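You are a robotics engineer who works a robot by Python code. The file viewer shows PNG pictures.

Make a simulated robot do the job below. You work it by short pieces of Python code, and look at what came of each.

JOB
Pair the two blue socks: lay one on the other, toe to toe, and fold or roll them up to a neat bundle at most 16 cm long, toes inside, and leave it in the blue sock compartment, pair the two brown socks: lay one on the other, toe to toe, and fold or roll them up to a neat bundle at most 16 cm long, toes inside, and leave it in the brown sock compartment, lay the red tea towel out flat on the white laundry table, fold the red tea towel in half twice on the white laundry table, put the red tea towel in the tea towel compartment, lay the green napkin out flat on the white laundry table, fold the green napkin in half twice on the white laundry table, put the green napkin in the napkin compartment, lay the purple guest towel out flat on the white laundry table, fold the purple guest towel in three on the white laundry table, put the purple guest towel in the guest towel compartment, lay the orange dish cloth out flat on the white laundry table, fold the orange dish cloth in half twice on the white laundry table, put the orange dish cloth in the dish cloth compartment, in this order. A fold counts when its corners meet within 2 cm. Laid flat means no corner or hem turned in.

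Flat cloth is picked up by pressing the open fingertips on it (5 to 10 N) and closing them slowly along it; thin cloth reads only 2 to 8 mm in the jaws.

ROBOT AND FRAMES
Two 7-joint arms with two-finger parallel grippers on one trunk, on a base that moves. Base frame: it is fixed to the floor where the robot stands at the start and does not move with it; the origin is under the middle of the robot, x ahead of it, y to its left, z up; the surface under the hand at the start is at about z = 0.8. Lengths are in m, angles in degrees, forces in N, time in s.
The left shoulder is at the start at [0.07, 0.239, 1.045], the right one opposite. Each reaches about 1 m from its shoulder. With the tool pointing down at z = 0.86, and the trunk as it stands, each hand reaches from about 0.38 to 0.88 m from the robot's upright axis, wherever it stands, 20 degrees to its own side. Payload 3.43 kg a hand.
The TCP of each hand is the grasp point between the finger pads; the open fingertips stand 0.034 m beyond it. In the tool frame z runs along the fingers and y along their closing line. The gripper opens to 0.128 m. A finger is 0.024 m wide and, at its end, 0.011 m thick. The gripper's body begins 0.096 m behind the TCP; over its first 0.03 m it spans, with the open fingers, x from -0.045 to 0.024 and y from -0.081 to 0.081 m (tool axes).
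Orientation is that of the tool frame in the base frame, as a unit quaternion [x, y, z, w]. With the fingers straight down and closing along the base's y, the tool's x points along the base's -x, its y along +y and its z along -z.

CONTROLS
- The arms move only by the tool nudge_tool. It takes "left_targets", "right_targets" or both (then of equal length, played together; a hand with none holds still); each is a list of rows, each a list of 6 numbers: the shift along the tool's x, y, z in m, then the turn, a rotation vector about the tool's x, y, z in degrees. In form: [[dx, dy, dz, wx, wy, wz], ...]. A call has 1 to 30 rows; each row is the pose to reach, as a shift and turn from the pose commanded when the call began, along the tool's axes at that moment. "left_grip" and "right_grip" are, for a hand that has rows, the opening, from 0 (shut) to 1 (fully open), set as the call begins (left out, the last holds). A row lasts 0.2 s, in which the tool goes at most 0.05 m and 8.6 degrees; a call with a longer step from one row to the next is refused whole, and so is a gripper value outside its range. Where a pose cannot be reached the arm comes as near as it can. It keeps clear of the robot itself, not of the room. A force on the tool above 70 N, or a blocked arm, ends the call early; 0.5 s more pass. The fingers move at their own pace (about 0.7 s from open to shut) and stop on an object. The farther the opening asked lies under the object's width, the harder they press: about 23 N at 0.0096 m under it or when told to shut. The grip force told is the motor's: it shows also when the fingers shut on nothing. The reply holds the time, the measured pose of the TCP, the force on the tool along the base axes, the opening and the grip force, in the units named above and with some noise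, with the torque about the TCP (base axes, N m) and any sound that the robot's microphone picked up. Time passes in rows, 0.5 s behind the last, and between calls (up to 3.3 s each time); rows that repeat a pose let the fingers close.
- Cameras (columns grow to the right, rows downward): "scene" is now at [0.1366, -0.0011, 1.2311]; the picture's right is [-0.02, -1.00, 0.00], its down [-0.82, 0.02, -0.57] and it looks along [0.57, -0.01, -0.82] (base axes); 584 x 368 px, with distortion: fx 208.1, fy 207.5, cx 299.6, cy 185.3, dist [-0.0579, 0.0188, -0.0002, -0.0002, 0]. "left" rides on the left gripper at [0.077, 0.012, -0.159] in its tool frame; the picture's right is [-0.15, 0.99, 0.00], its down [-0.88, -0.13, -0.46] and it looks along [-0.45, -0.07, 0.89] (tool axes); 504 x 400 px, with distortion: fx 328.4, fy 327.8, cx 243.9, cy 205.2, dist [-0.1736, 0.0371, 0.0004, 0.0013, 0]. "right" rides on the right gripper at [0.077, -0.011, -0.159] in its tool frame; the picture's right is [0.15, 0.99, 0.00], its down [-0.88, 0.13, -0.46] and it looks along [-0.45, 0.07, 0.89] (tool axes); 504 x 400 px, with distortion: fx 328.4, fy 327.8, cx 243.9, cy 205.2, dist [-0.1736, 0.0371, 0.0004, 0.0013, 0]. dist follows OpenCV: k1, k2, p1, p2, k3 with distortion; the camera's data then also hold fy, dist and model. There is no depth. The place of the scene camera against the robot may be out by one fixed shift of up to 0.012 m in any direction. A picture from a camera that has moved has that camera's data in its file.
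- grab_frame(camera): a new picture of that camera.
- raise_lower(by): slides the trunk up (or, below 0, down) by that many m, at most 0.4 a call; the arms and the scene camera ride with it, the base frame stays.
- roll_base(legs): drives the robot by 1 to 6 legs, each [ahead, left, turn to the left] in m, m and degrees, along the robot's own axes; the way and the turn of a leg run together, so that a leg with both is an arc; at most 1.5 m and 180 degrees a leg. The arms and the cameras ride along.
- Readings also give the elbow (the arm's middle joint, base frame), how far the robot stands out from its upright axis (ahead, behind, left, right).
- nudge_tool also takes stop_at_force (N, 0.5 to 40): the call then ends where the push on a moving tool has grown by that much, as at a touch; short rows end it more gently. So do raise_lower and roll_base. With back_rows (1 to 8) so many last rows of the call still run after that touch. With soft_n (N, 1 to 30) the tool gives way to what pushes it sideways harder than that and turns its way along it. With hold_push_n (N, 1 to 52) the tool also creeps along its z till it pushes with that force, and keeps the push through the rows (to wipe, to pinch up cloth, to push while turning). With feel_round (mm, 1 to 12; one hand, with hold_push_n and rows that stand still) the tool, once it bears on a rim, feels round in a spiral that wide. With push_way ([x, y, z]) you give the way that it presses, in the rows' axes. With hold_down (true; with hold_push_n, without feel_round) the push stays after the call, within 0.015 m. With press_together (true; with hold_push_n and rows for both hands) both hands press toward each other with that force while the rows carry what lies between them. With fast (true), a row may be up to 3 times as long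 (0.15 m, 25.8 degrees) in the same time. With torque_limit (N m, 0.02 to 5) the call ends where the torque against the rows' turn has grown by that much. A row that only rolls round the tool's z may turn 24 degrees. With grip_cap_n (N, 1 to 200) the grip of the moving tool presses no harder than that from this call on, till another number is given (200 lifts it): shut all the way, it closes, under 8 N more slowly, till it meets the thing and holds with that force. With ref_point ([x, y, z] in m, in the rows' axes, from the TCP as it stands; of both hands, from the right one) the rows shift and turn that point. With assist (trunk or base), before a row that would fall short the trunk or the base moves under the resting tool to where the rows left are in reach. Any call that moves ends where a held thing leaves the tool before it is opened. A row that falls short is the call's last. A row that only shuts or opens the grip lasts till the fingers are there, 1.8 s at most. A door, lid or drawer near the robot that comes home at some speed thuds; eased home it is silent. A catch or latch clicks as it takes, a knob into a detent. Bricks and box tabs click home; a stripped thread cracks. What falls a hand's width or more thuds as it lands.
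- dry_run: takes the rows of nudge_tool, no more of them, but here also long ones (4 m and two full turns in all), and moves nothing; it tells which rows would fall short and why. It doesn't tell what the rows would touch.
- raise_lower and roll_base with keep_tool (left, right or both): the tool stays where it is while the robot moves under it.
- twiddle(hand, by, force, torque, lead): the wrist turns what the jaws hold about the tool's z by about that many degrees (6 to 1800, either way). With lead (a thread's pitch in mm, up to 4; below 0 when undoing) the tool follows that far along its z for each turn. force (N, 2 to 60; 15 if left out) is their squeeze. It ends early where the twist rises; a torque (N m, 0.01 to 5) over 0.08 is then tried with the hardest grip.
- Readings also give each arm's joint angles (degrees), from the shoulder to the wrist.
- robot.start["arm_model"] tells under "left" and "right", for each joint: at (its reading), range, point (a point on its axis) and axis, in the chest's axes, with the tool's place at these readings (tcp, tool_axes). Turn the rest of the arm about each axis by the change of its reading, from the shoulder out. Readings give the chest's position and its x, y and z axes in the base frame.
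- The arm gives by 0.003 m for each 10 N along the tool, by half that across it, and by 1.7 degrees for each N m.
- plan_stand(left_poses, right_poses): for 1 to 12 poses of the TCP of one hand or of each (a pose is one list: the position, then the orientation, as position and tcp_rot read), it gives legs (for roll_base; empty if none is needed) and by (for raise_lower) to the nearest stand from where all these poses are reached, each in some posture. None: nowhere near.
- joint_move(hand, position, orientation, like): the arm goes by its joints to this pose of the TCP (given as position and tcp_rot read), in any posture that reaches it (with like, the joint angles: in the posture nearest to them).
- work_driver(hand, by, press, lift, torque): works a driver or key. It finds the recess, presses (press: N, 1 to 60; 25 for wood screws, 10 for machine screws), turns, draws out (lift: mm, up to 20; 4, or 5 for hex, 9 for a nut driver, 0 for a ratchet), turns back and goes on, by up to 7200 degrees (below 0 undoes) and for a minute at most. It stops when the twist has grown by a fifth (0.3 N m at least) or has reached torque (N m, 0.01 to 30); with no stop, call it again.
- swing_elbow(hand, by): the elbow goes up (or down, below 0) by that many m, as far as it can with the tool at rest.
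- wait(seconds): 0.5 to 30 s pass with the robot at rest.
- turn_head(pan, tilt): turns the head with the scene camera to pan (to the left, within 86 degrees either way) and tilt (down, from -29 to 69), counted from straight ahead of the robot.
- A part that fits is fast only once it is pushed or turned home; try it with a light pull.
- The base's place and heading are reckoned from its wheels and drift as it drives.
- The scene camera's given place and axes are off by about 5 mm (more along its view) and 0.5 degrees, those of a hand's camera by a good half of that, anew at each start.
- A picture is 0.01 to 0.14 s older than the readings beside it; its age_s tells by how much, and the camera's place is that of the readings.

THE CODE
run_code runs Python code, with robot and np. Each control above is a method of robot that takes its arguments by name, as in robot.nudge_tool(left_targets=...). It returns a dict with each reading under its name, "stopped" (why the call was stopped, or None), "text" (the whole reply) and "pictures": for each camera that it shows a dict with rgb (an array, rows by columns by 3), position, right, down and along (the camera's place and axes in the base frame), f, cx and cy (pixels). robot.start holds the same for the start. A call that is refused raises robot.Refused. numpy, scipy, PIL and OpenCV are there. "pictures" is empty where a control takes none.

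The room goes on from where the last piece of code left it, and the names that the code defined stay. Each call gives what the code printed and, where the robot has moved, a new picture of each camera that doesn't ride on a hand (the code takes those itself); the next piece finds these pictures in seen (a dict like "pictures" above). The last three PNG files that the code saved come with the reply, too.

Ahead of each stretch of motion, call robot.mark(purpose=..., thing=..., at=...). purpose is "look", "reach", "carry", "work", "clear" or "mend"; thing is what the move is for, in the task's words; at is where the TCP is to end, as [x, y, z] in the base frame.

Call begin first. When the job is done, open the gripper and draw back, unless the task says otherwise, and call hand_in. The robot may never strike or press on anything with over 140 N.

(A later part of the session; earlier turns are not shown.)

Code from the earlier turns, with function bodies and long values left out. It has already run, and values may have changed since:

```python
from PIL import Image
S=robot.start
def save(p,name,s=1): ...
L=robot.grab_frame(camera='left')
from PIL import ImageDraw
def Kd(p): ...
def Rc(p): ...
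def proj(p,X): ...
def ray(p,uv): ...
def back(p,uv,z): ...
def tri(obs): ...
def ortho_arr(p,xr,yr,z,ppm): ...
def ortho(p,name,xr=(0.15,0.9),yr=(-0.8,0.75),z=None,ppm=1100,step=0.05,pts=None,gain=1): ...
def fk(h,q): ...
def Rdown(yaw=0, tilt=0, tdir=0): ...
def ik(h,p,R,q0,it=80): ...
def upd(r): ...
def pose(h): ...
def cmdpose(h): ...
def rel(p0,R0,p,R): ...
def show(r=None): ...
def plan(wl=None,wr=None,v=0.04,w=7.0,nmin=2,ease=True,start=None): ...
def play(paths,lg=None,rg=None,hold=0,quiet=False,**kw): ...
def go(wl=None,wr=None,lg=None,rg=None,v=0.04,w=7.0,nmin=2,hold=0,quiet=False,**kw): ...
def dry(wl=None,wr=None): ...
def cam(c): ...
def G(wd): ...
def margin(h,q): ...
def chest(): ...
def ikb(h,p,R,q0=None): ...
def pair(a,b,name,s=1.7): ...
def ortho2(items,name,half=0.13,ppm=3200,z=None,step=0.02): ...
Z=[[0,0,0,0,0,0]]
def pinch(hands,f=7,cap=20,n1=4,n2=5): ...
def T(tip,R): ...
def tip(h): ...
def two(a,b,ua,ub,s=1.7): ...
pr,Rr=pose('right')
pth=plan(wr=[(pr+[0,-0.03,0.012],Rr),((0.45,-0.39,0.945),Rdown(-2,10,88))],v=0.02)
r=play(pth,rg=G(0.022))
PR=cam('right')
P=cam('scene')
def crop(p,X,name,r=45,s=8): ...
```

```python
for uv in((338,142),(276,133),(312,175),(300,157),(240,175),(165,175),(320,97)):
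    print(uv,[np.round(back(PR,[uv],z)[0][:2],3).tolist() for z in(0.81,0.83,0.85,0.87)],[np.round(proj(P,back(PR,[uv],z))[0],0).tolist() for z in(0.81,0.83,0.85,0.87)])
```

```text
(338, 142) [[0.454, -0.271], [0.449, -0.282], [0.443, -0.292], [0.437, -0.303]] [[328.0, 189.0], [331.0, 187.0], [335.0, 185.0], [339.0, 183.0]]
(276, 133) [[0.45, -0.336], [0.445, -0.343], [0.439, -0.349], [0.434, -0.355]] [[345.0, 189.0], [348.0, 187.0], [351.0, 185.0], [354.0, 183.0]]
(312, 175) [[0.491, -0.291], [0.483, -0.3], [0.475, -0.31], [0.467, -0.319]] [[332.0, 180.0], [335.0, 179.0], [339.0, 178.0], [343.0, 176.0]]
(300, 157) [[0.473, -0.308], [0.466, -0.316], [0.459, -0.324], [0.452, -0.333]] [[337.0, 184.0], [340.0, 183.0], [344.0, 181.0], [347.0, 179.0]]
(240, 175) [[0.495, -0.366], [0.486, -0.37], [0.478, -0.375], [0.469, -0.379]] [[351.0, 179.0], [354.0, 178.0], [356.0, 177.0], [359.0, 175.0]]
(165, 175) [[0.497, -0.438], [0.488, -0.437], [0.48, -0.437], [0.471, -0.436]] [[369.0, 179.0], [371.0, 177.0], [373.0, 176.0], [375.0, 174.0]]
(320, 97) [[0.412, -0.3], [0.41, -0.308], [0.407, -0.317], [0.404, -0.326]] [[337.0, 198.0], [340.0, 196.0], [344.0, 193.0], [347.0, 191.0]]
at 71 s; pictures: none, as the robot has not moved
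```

```python
robot.mark(purpose='work',thing='smooth the cuff over the blue bundle',at=[0.46,-0.365,0.875])
R_=Rdown(-2)
W=[T((0.458,-0.30,0.885),R_),T((0.460,-0.262,0.862),R_),T((0.460,-0.268,0.836),R_),T((0.460,-0.32,0.838),R_),T((0.460,-0.352,0.838),R_),T((0.458,-0.352,0.87),R_),T((0.45,-0.37,0.91),R_)]
r=go(wr=W,rg=0,v=0.02)
PR=cam('right'); save(PR,'h.png',2); P=cam('scene'); ortho(P,'s.png',xr=(0.3,0.6),yr=(-0.5,-0.1),ppm=2500,z=0.82,gain=1.5)
```

```text
t 75.0 stopped: None | chest [-0.1062, -0.1537, 1.2675] base [-0.1115, -0.1549, -0.3]
  left [0.4515, 0.0309, 0.9503] q [0.003, 1.0, -0.001, 0.003] F [-0.8, 0.4, 0.3] w 0.0579 gf 0.0 J [89.4, 39.9, -102.0, 110.6, 84.6, -78.2, 71.3]
  right [0.449, -0.3689, 0.9449] q [0.015, 1.0, 0.0, -0.004] F [0.4, 0.5, -0.6] w 0.0001 gf 9.2 J [86.3, 43.1, -98.6, 110.1, -96.2, 80.6, -110.9]
  >> right joints allow a turn about the tool's z of: [280.0, -60.0]
at 75 s; pictures: scene, h.png, s.png
```

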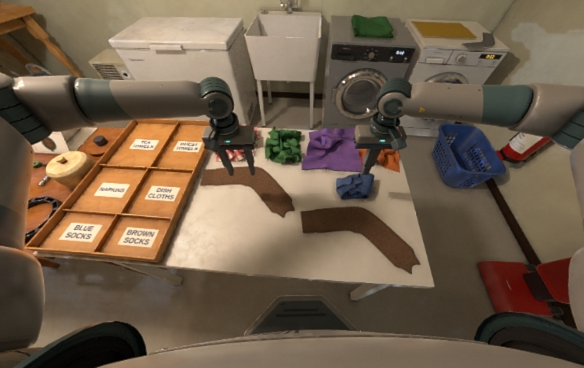

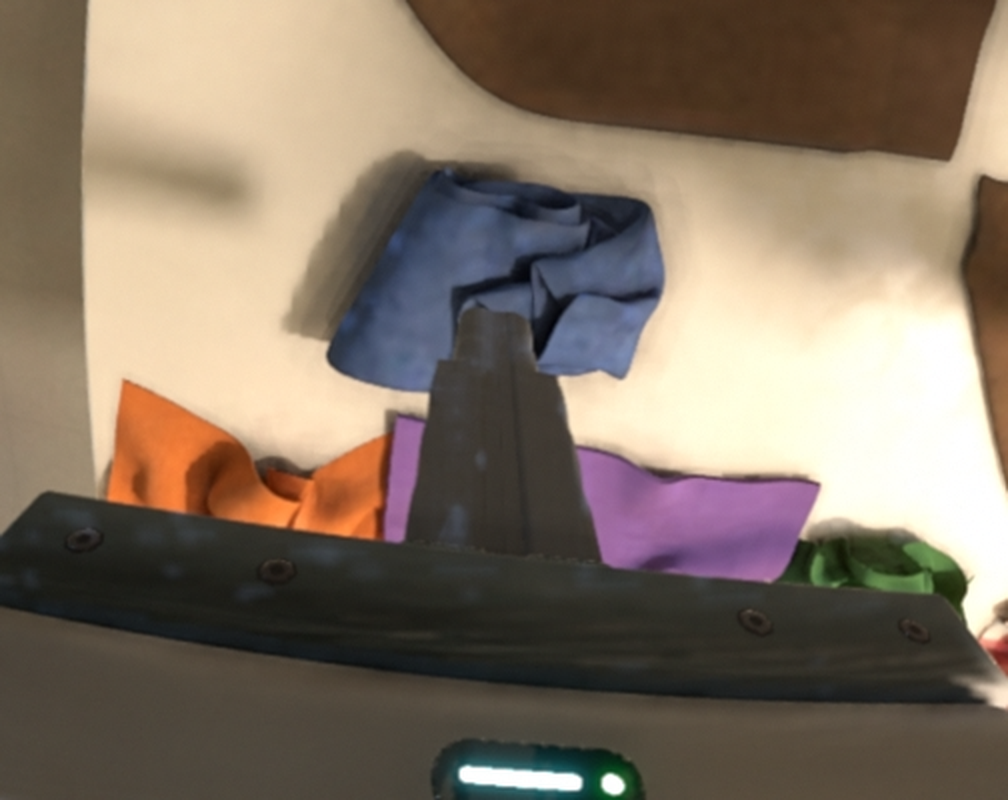

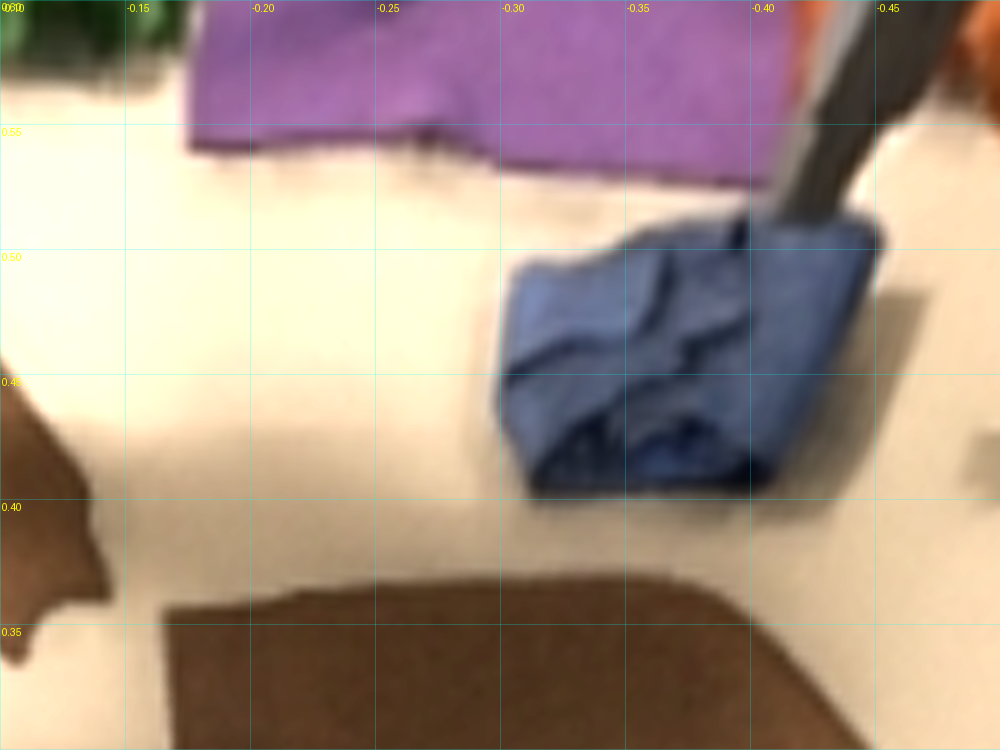

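```python
P0=S['pictures']['scene']; PL0=L['pictures']['left']
# tray features in the two scene views (start view, present view)
crop(P,(0.33,0.52,0.82),'a.png',70,7); crop(P0,(0.33,0.45,0.82),'b.png',90,6)
dry(wl=[((0.451,-0.355,0.93),Rdown(-90)),((0.451,-0.355,0.838),Rdown(-90)),((0.45,-0.3,0.96),Rdown(-90)),((0.31,0.60,0.96),Rdown(-95)),((0.31,0.60,0.85),Rdown(-95))]);
dry(wr=[((0.189,-0.482,0.91),Rdown(39)),((0.189,-0.482,0.836),Rdown(39)),((0.27,-0.5,0.98),Rdown(39)),((0.47,-0.14,0.98),Rdown(39)),((0.39,-0.1,0.84),Rdown(39))]);
```

```text
left hand would fall short: row 1, 2, 3 (row 1: the arm would meet the other arm; short by 0.067 m and 15.0 degrees; another posture of the arm reaches the last pose; with assist the robot looks for a place from which the rows are in reach)
right hand would fall short: row 1, 2 (row 1: joint 4 at its end (1 is at the shoulder); short by 0.049 m and 7.0 degrees; another posture of the arm reaches the last pose; with assist the robot looks for a place from which the rows are in reach)
at 75 s; pictures: scene, a.png, b.png
```

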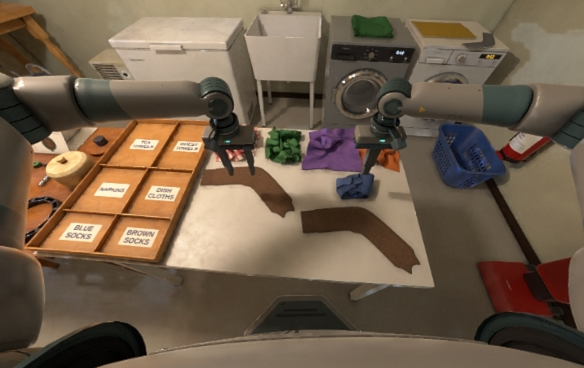

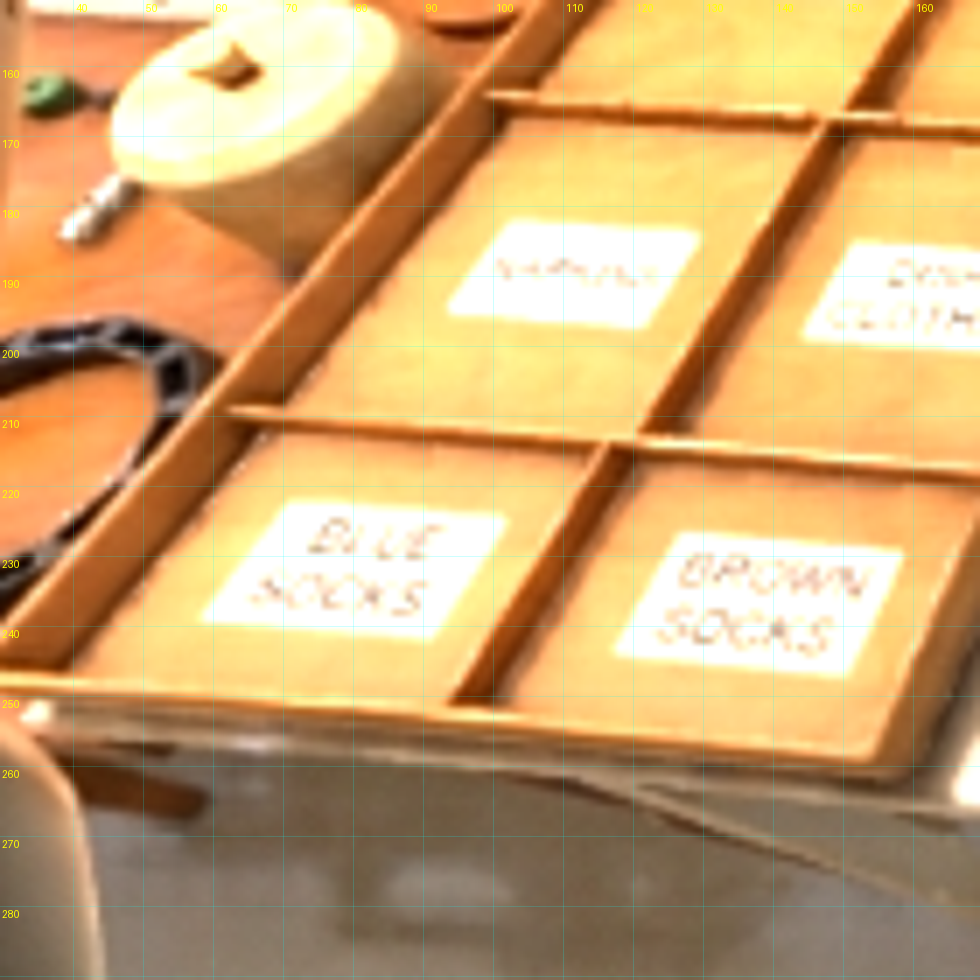

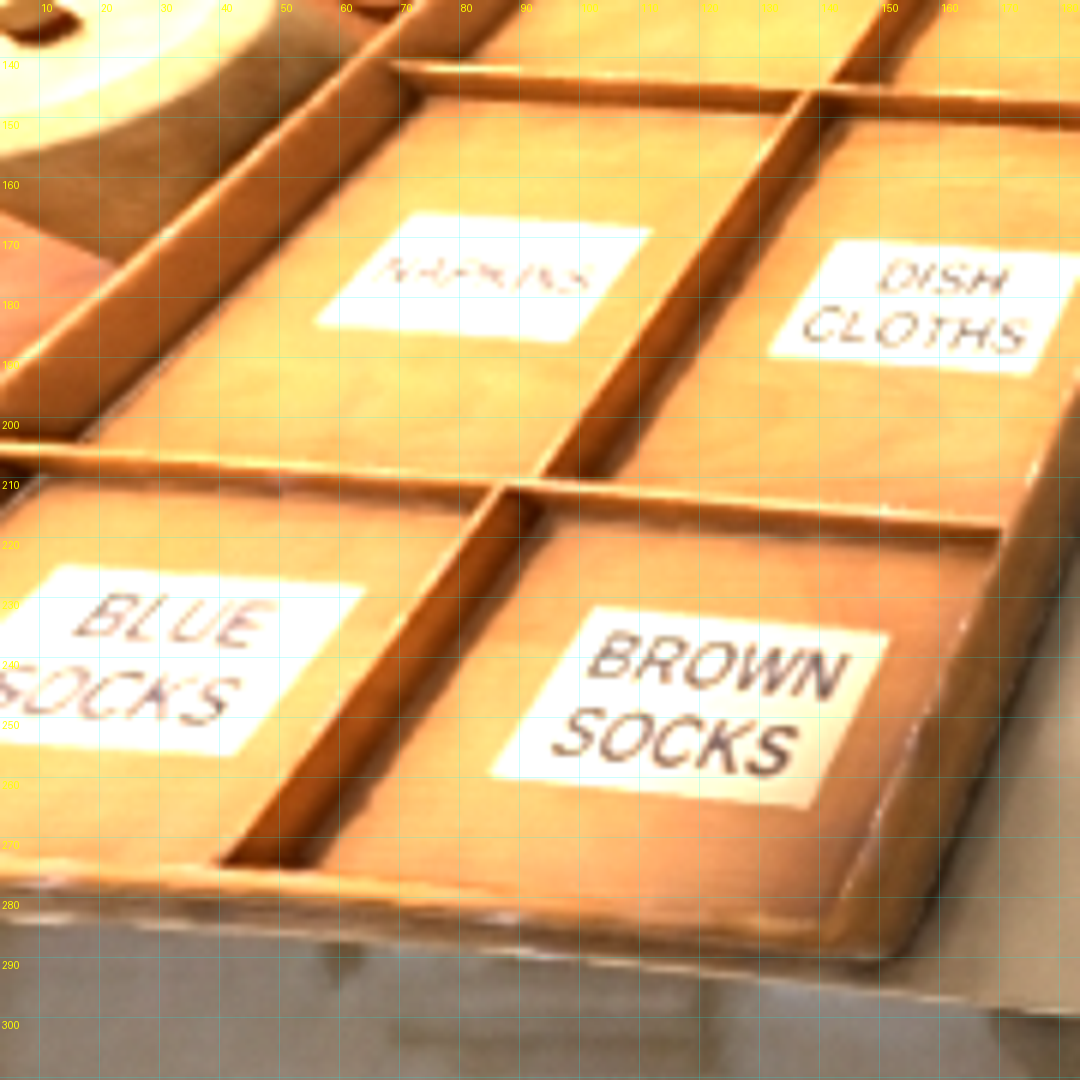

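```python
print('cross far',tri([(P0,(138,145.5)),(PL0,(347,65.3))]))
print('label',tri([(P0,(180.7,112.7)),(PL0,(316.3,173.3))]))
print('outer corner',tri([(P0,(234,88)),(PL0,(227.3,243.5))]))
print('cross near',tri([(P0,(87.5,211)),(P,(117,213.5))]))
print('blue label',back(P,[(71,222),(102,224),(92,242),(58,239)],0.81).round(3))
print('near corners',back(P,[(153,259),(26,247)],0.85).round(3))
dry(wl=[((0.451,-0.1,0.96),Rdown(-30)),((0.451,-0.355,0.93),Rdown(-90)),((0.451,-0.355,0.838),Rdown(-90))],wr=[((0.35,-0.55,0.96),Rdown(15)),((0.21,-0.61,0.93),Rdown(39)),((0.19,-0.61,0.836),Rdown(39))]);
```

```text
cross far (array([0.5614624 , 0.44224242, 0.82791636]), [0.0028, 0.0028])
label (array([0.73125032, 0.38756957, 0.80846723]), [0.0023, 0.0023])
outer corner (array([0.83443123, 0.22102389, 0.82935634]), [0.0049, 0.0049])
cross near (array([0.34085242, 0.44381673, 0.85249112]), [0.0004, 0.0004])
blue label [[0.333 0.635 0.81 ]
 [0.324 0.52  0.81 ]
 [0.26  0.521 0.81 ]
 [0.272 0.641 0.81 ]]
near corners [[0.192 0.267 0.85 ]
 [0.234 0.669 0.85 ]]
every row is in reach
at 75 s; pictures: scene
```

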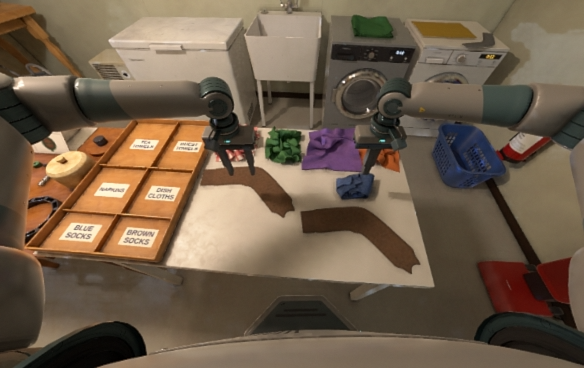

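```python
robot.mark(purpose='reach',thing='blue sock bundle',at=[0.451,-0.355,0.84])
r=go(wl=[((0.451,-0.1,0.96),Rdown(-30)),((0.451,-0.355,0.925),Rdown(-90))],wr=[((0.35,-0.55,0.96),Rdown(15)),((0.21,-0.61,0.93),Rdown(39))],lg=G(0.115),rg=G(0.05),v=0.04,w=7.5)
PL=cam('left'); save(PL,'h.png',2); ortho2([(PL,(0.451,-0.355))],'o.png',z=0.82)
```

```text
t 78.6 stopped: None | chest [-0.1074, -0.1558, 1.2681] base [-0.1115, -0.1549, -0.3]
  left [0.4512, -0.354, 0.9249] q [0.707, 0.708, 0.0, -0.001] F [0.2, 0.4, 0.2] w 0.1148 gf 0.0 J [84.8, -10.9, -100.5, 70.4, 88.2, -79.3, -7.8]
  right [0.2104, -0.61, 0.9281] q [-0.333, 0.943, -0.001, 0.0] F [0.4, 0.2, -0.2] w 0.0498 gf 0.1 J [81.4, 92.9, -103.1, 138.1, -106.5, 75.4, -172.0]
  >> left joints allow a turn about the tool's z of: [160.0, -180.0] / right joints allow a turn about the tool's z of: [340.0, 0.0]
at 79 s; pictures: scene, h.png, o.png
```

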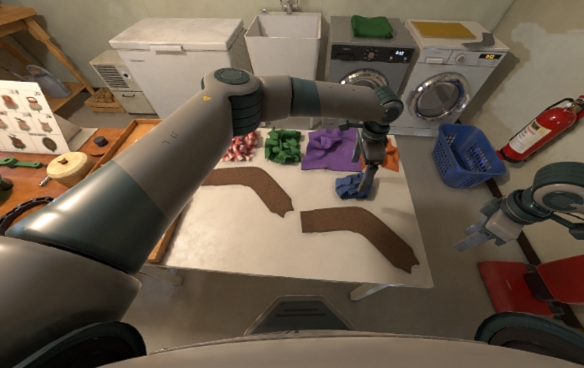

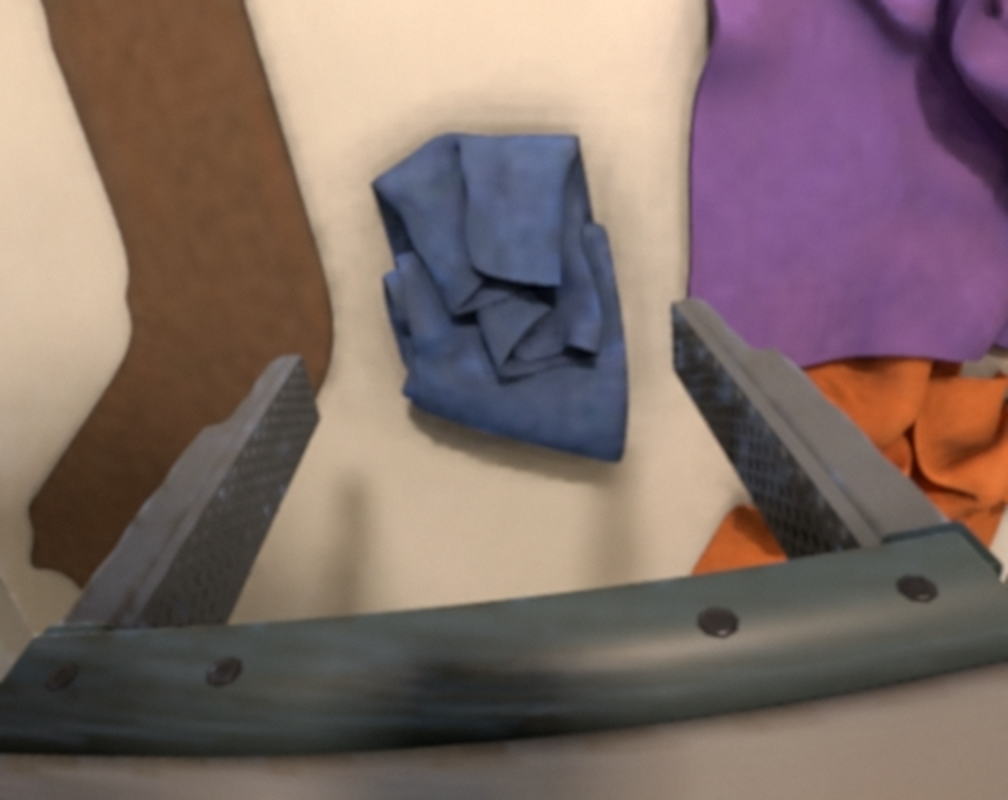

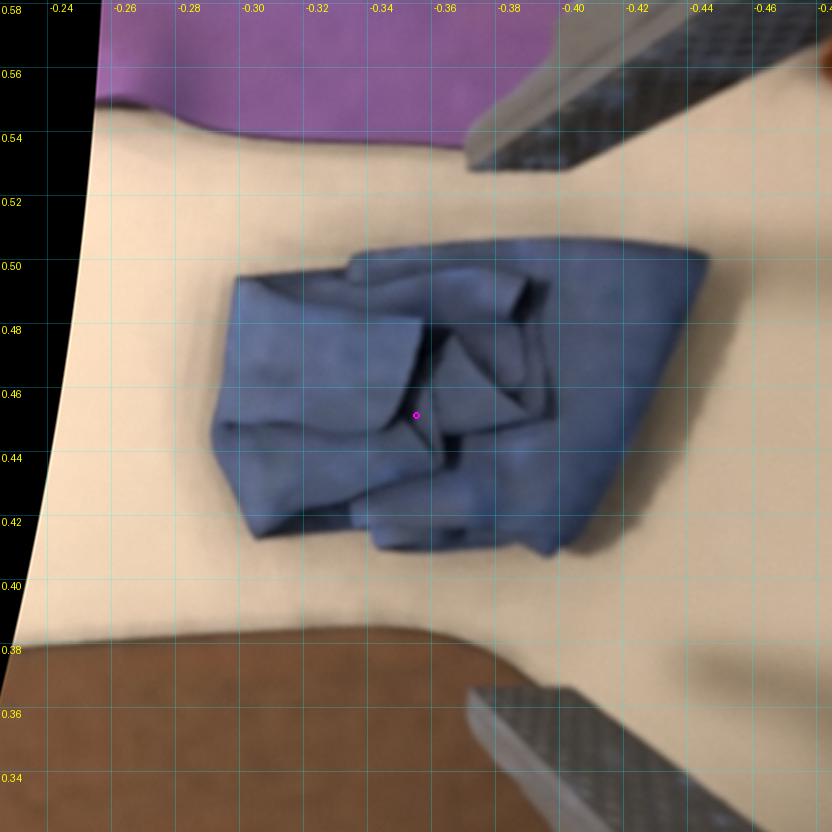

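```python
R_=Rdown(-90)
r=go(wl=[T((0.458,-0.358,0.803),R_)],v=0.025,quiet=True)
r=upd(robot.nudge_tool(left_targets=Z*3,left_grip=G(0.05))); show(r)
PL=cam('left'); save(PL,'h.png',2)
```

```text
t 83.2 stopped: None | chest [-0.1089, -0.1574, 1.2696] base [-0.1115, -0.1549, -0.3]
  left [0.459, -0.3588, 0.8356] q [0.707, 0.708, 0.0, -0.003] F [-0.1, 0.9, 0.4] w 0.0506 gf 0.4 J [77.2, -13.8, -104.8, 60.9, 84.6, -73.9, -12.5]
  right [0.2106, -0.6105, 0.9279] q [-0.333, 0.943, 0.0, 0.0] F [-0.2, 0.8, 0.9] w 0.0498 gf 0.1 J [81.3, 92.9, -103.1, 138.0, -106.5, 75.4, -172.0]
  >> left joints allow a turn about the tool's z of: [160.0, -190.0]
at 83 s; pictures: scene, h.png
```

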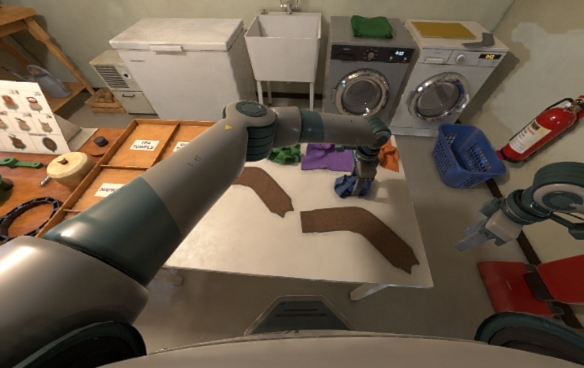

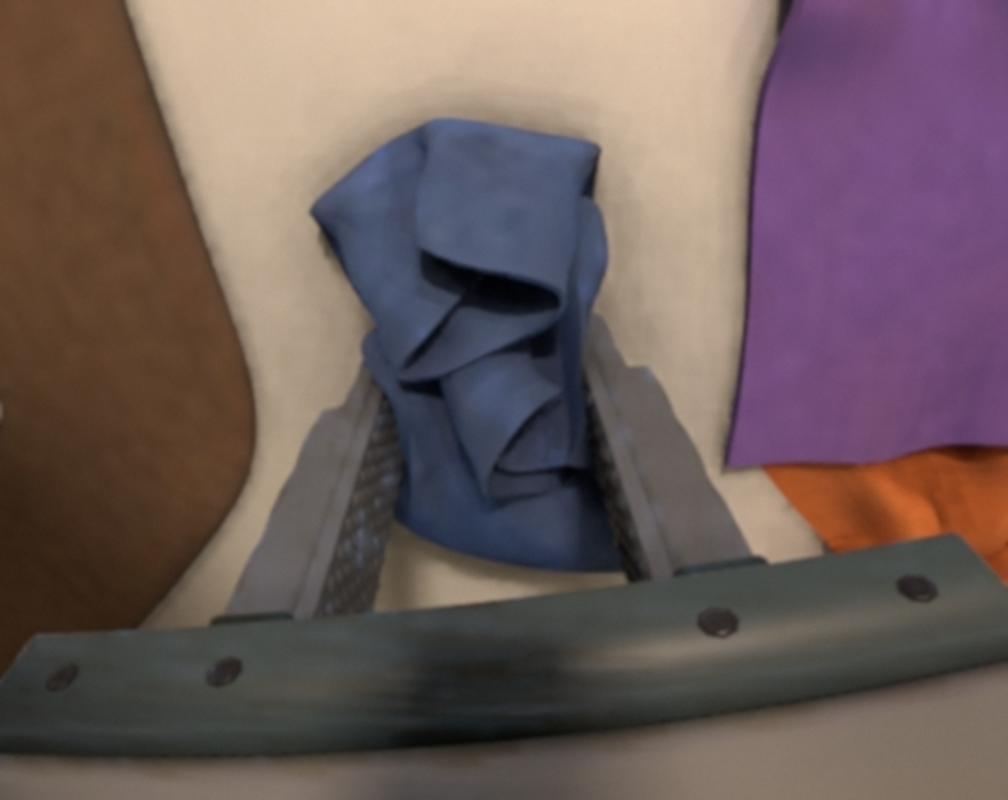

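```python
robot.mark(purpose='carry',thing='blue sock bundle to the blue sock compartment',at=[0.297,0.58,0.85])
p,R=cmdpose('left')
pth=plan(wl=[(p+[0,0.003,0.02],R),T((0.45,-0.31,0.875),Rdown(-90,8,90))],v=0.015)
pth['left']=[(p,R)]*2+pth['left']
r=play(pth,lg=G(0.034))
PL=cam('left'); save(PL,'h.png',2); P=cam('scene'); crop(P,tip('left'),'a.png',35,12)
```

```text
t 86.3 stopped: None | chest [-0.1087, -0.1572, 1.2695] base [-0.1115, -0.1549, -0.3]
  left [0.4498, -0.3142, 0.9095] q [0.705, 0.706, 0.048, -0.045] F [-0.3, 1.2, -0.9] w 0.0341 gf 0.5 J [85.0, -10.0, -103.8, 72.1, 87.9, -83.5, -6.6]
  right [0.2106, -0.6105, 0.9279] q [-0.333, 0.943, 0.0, 0.0] F [0.2, 0.3, -0.3] w 0.0498 gf 0.2 J [81.3, 92.9, -103.1, 138.0, -106.5, 75.3, -172.0]
  >> left joints allow a turn about the tool's z of: [160.0, -180.0]
at 87 s; pictures: scene, h.png, a.png
```

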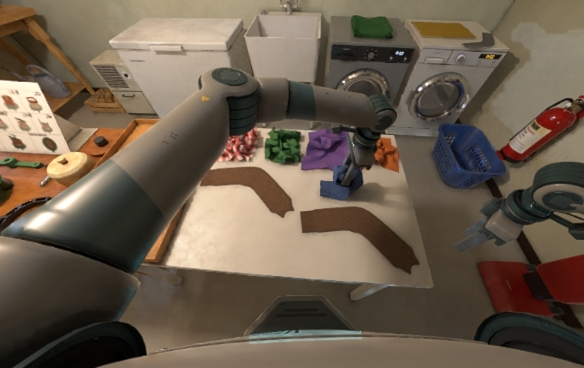

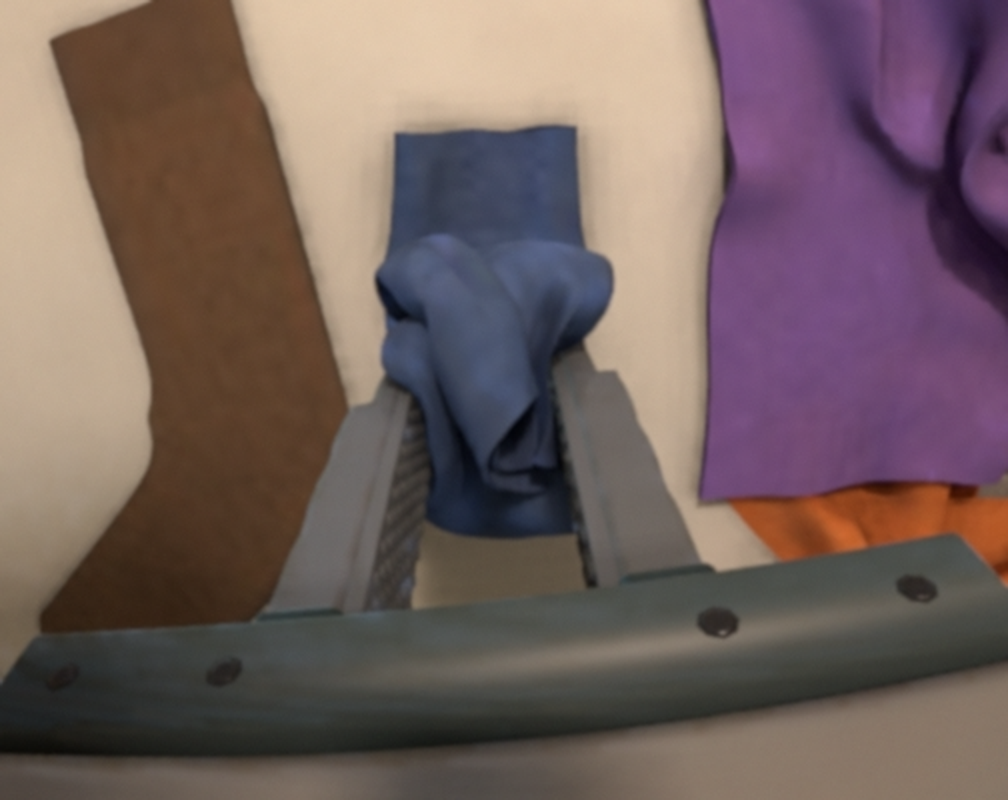

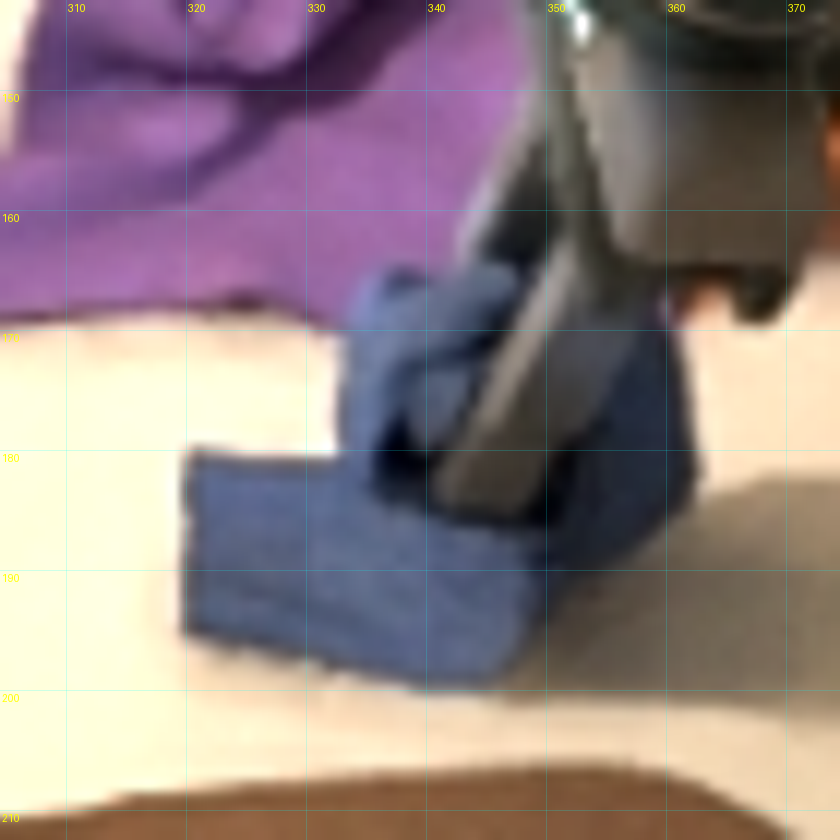

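```python
print(back(P,[(320,180),(319.5,195)],0.803).round(3))
robot.mark(purpose='mend',thing='blue sock bundle (lower leg fell open)',at=[0.455,-0.345,0.84])
R_=Rdown(-90)
r=go(wl=[T((0.452,-0.328,0.845),Rdown(-90,4,90)),T((0.455,-0.345,0.807),R_)],v=0.012)
PL=cam('left'); save(PL,'h.png',2); P=cam('scene'); crop(P,tip('left'),'a.png',35,12)
```

```text
[[ 0.499 -0.248  0.803]
 [ 0.43  -0.241  0.803]]
t 88.7 stopped: None | chest [-0.1089, -0.1572, 1.2672] base [-0.1115, -0.1549, -0.3]
  left [0.4543, -0.3448, 0.8406] q [0.706, 0.708, 0.003, 0.0] F [0.7, 0.3, 2.1] w 0.0341 gf 0.6 J [78.5, -11.3, -105.2, 66.2, 84.2, -73.8, -9.7]
  right [0.2103, -0.6105, 0.9295] q [-0.333, 0.943, 0.0, 0.0] F [-0.5, 0.0, -0.3] w 0.0498 gf 0.0 J [81.6, 93.0, -102.8, 138.2, -106.1, 75.7, -172.1]
  >> left joints allow a turn about the tool's z of: [160.0, -180.0]
at 89 s; pictures: scene, h.png, a.png
```

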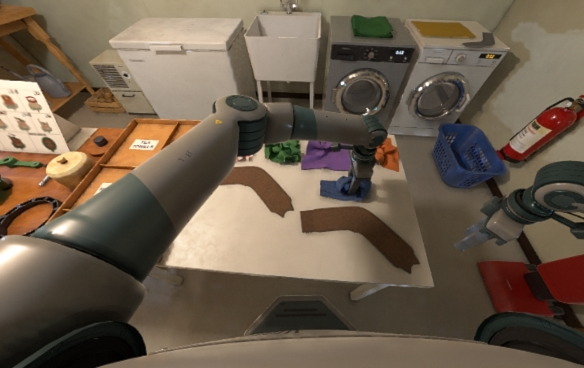

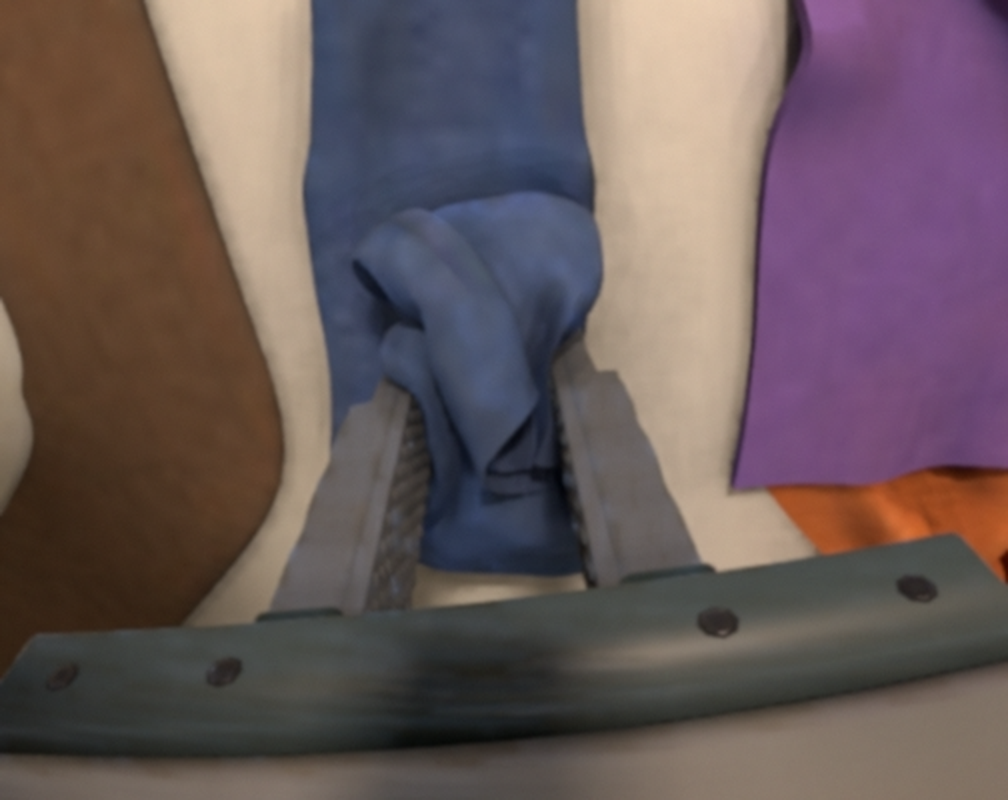

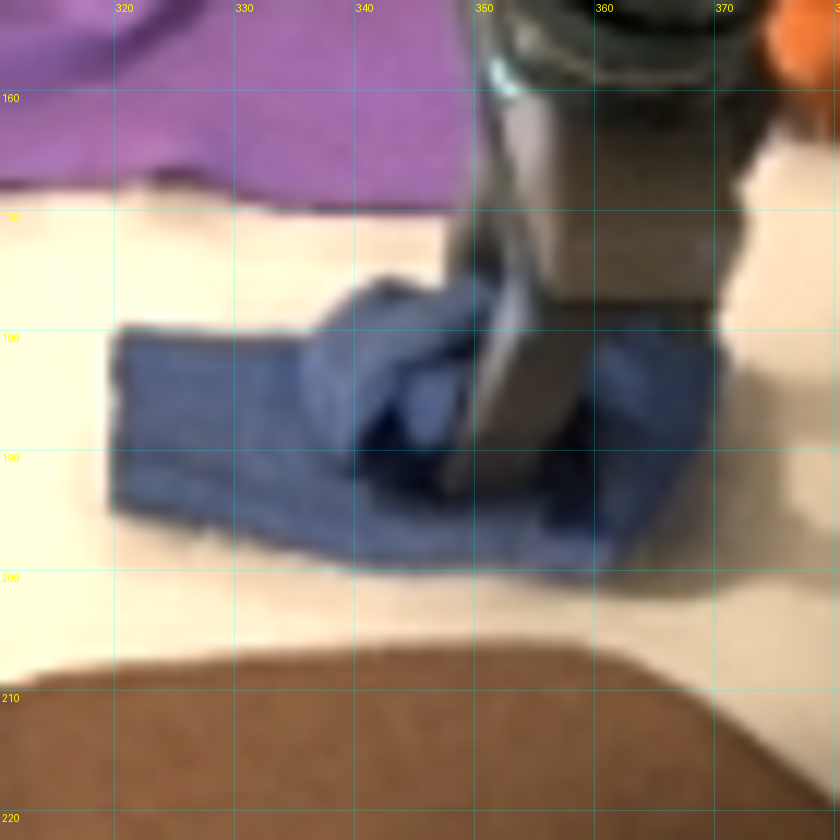

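```python
r=go(wl=[T((0.453,-0.352,0.818),R_),T((0.450,-0.376,0.817),R_),T((0.450,-0.378,0.808),R_)],v=0.012)
p,R=cmdpose('left')
robot.mark(purpose='clear',thing='blue sock bundle',at=[0.45,-0.3,0.94])
pth=plan(wl=[(p+[0,0,0.06],R),((0.45,-0.32,0.94),R)],v=0.025); pth['left']=[(p,R)]*2+pth['left']
r=play(pth,lg=G(0.08))
PL=cam('left'); save(PL,'h.png',2); ortho2([(PL,(0.451,-0.345))],'o.png',z=0.815)
```

```text
t 90.1 stopped: None | chest [-0.1087, -0.1572, 1.2672] base [-0.1115, -0.1549, -0.3]
  left [0.4494, -0.3771, 0.8431] q [0.708, 0.707, -0.004, -0.002] F [0.4, 1.5, 0.3] w 0.0341 gf 0.5 J [77.4, -15.9, -103.9, 59.8, 84.7, -74.8, -12.1]
  right [0.2106, -0.6102, 0.9295] q [-0.333, 0.943, 0.0, -0.001] F [0.2, -0.7, -0.2] w 0.0498 gf 0.0 J [81.6, 93.0, -102.8, 138.2, -106.1, 75.7, -172.0]
  >> left joints allow a turn about the tool's z of: [160.0, -190.0]
t 92.7 stopped: None | chest [-0.1086, -0.1569, 1.267] base [-0.1115, -0.1549, -0.3]
  left [0.4506, -0.3213, 0.939] q [0.708, 0.706, -0.003, -0.001] F [-0.3, 0.1, 0.7] w 0.0802 gf 0.1 J [86.6, -5.9, -99.9, 77.3, 88.9, -79.7, -6.3]
  right [0.2104, -0.6105, 0.9295] q [-0.333, 0.943, 0.0, 0.0] F [0.5, -0.2, -0.4] w 0.0498 gf 0.1 J [81.6, 93.1, -102.8, 138.1, -106.1, 75.7, -172.2]
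  >> left joints allow a turn about the tool's z of: [160.0, -180.0]
at 93 s; pictures: scene, h.png, o.png
```

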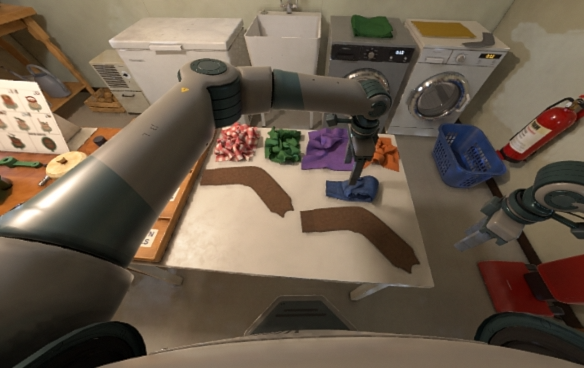

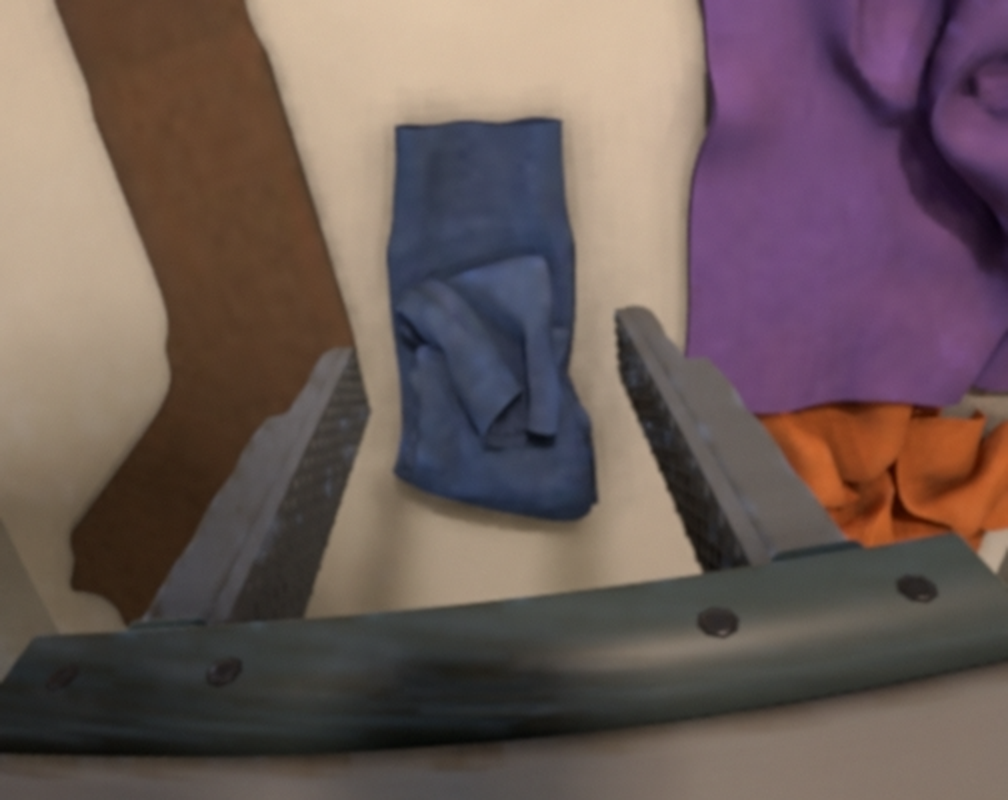

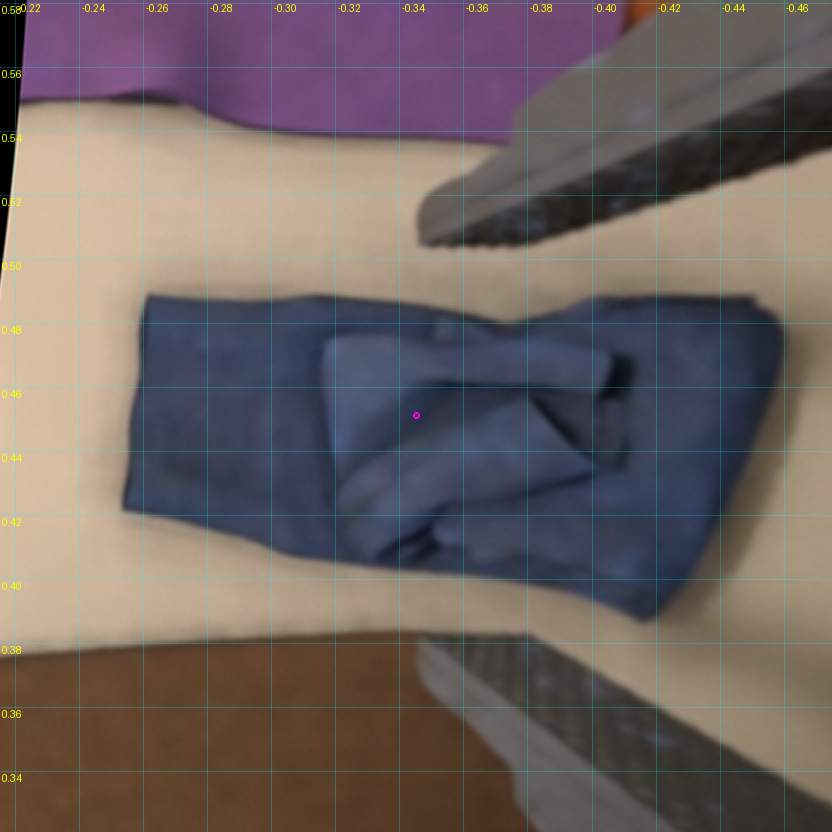

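```python
R_=Rdown(-3)
Wf=[T((0.454,-0.29,0.83),Rdown(-3,4,87)),T((0.453,-0.315,0.853),Rdown(-3,10,87)),T((0.452,-0.345,0.853),Rdown(-3,17,87)),T((0.451,-0.357,0.842),Rdown(-3,20,87))]
rr=dry(wl=[T((0.455,-0.28,0.86),R_),T((0.455,-0.28,0.803),R_)]+Wf+[T((0.451,-0.40,0.845),Rdown(-3,0,87))])
robot.mark(purpose='reach',thing='cuff of the lower blue sock',at=[0.455,-0.28,0.837])
r=go(wl=[T((0.455,-0.28,0.86),R_),T((0.455,-0.28,0.807),R_)],lg=G(0.03),v=0.025,w=8,quiet=True)
pinch(['left'])
PL=cam('left'); save(PL,'h.png',2)
```

```text
left hand would fall short: row 6, 7 (row 6: joint 2 at its end (1 is at the shoulder); short by 0.016 m and 3.0 degrees; another posture of the arm reaches the last pose; with assist the robot looks for a place from which the rows are in reach)
pressed [('left', [0.4547, -0.2786, 0.8361], [-1.0, 1.4, 8.5])]
t 99.2 stopped: None | chest [-0.11, -0.1561, 1.2709] base [-0.1115, -0.1549, -0.3]
  left [0.4552, -0.2791, 0.8363] q [0.026, 1.0, 0.0, 0.0] F [0.0, 1.5, 7.4] w 0.0025 gf 22.7 J [77.2, -2.1, -103.4, 76.4, 79.9, -74.7, 78.7]
  right [0.2103, -0.6103, 0.9296] q [-0.333, 0.943, 0.0, 0.0] F [-0.7, -0.7, -0.9] w 0.0498 gf 0.1 J [81.3, 92.8, -103.2, 137.9, -106.6, 75.2, -172.1]
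  >> left joints allow a turn about the tool's z of: [250.0, -120.0]
at 99 s; pictures: scene, h.png
```

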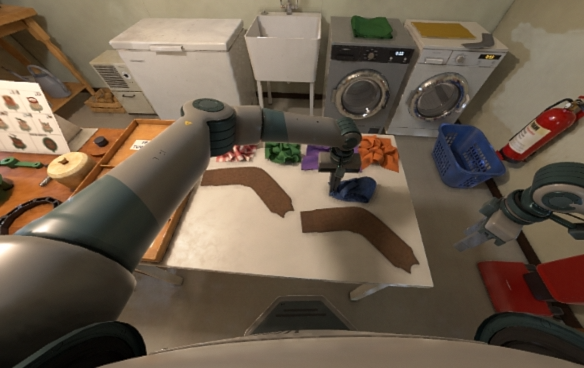

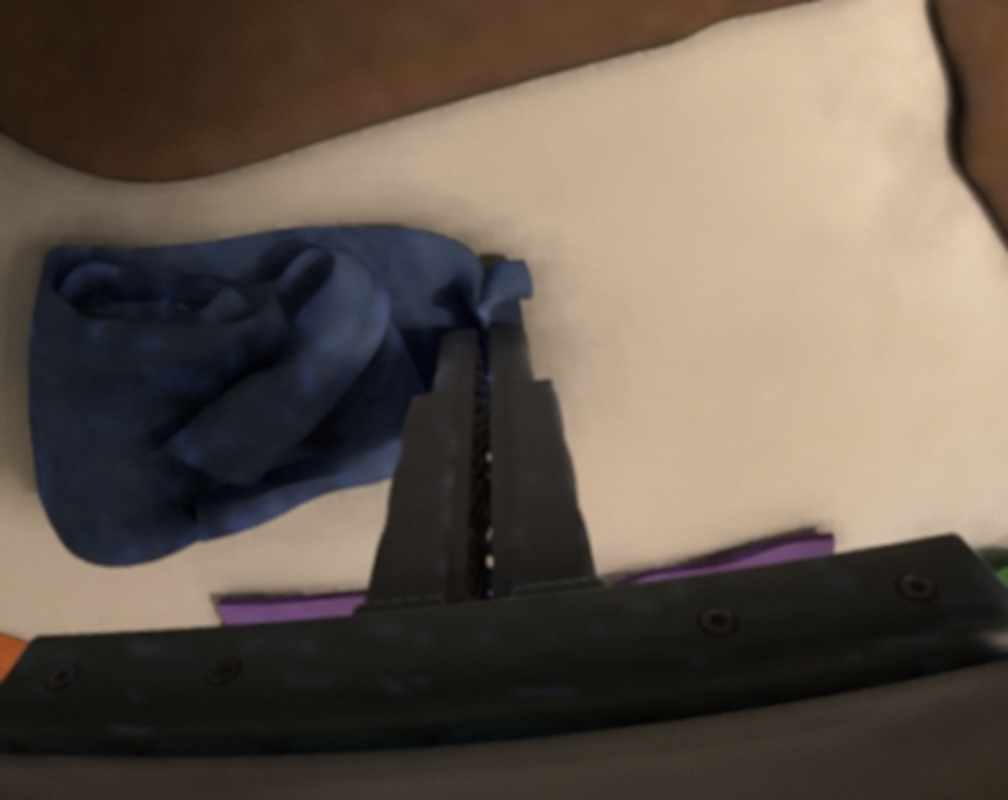

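```python
robot.mark(purpose='work',thing='wrap the lower cuff over the blue bundle',at=[0.451,-0.36,0.877])
Wf=[T((0.454,-0.288,0.83),Rdown(-3,3,87)),T((0.453,-0.31,0.856),Rdown(-3,6,87)),T((0.452,-0.34,0.858),Rdown(-3,9,87)),T((0.451,-0.358,0.844),Rdown(-3,10,87))]
rr=dry(wl=Wf)
r=go(wl=Wf,v=0.013)
PL=cam('left'); save(PL,'h.png',2); P=cam('scene'); crop(P,tip('left'),'a.png',35,12)
```

```text
every row is in reach
t 101.9 stopped: None | chest [-0.1084, -0.1559, 1.2721] base [-0.1115, -0.1549, -0.3]
  left [0.452, -0.3635, 0.8786] q [0.025, 0.996, 0.086, 0.005] F [-0.6, -0.6, -0.1] w 0.0023 gf 23.0 J [79.6, -19.7, -103.7, 56.3, 84.4, -85.5, 75.3]
  right [0.2104, -0.6103, 0.9294] q [-0.333, 0.943, 0.0, -0.001] F [0.7, 0.8, 0.3] w 0.0498 gf 0.1 J [81.1, 92.7, -103.4, 137.9, -106.9, 75.0, -171.8]
  >> left joints allow a turn about the tool's z of: [240.0, -100.0]
at 102 s; pictures: scene, h.png, a.png
```

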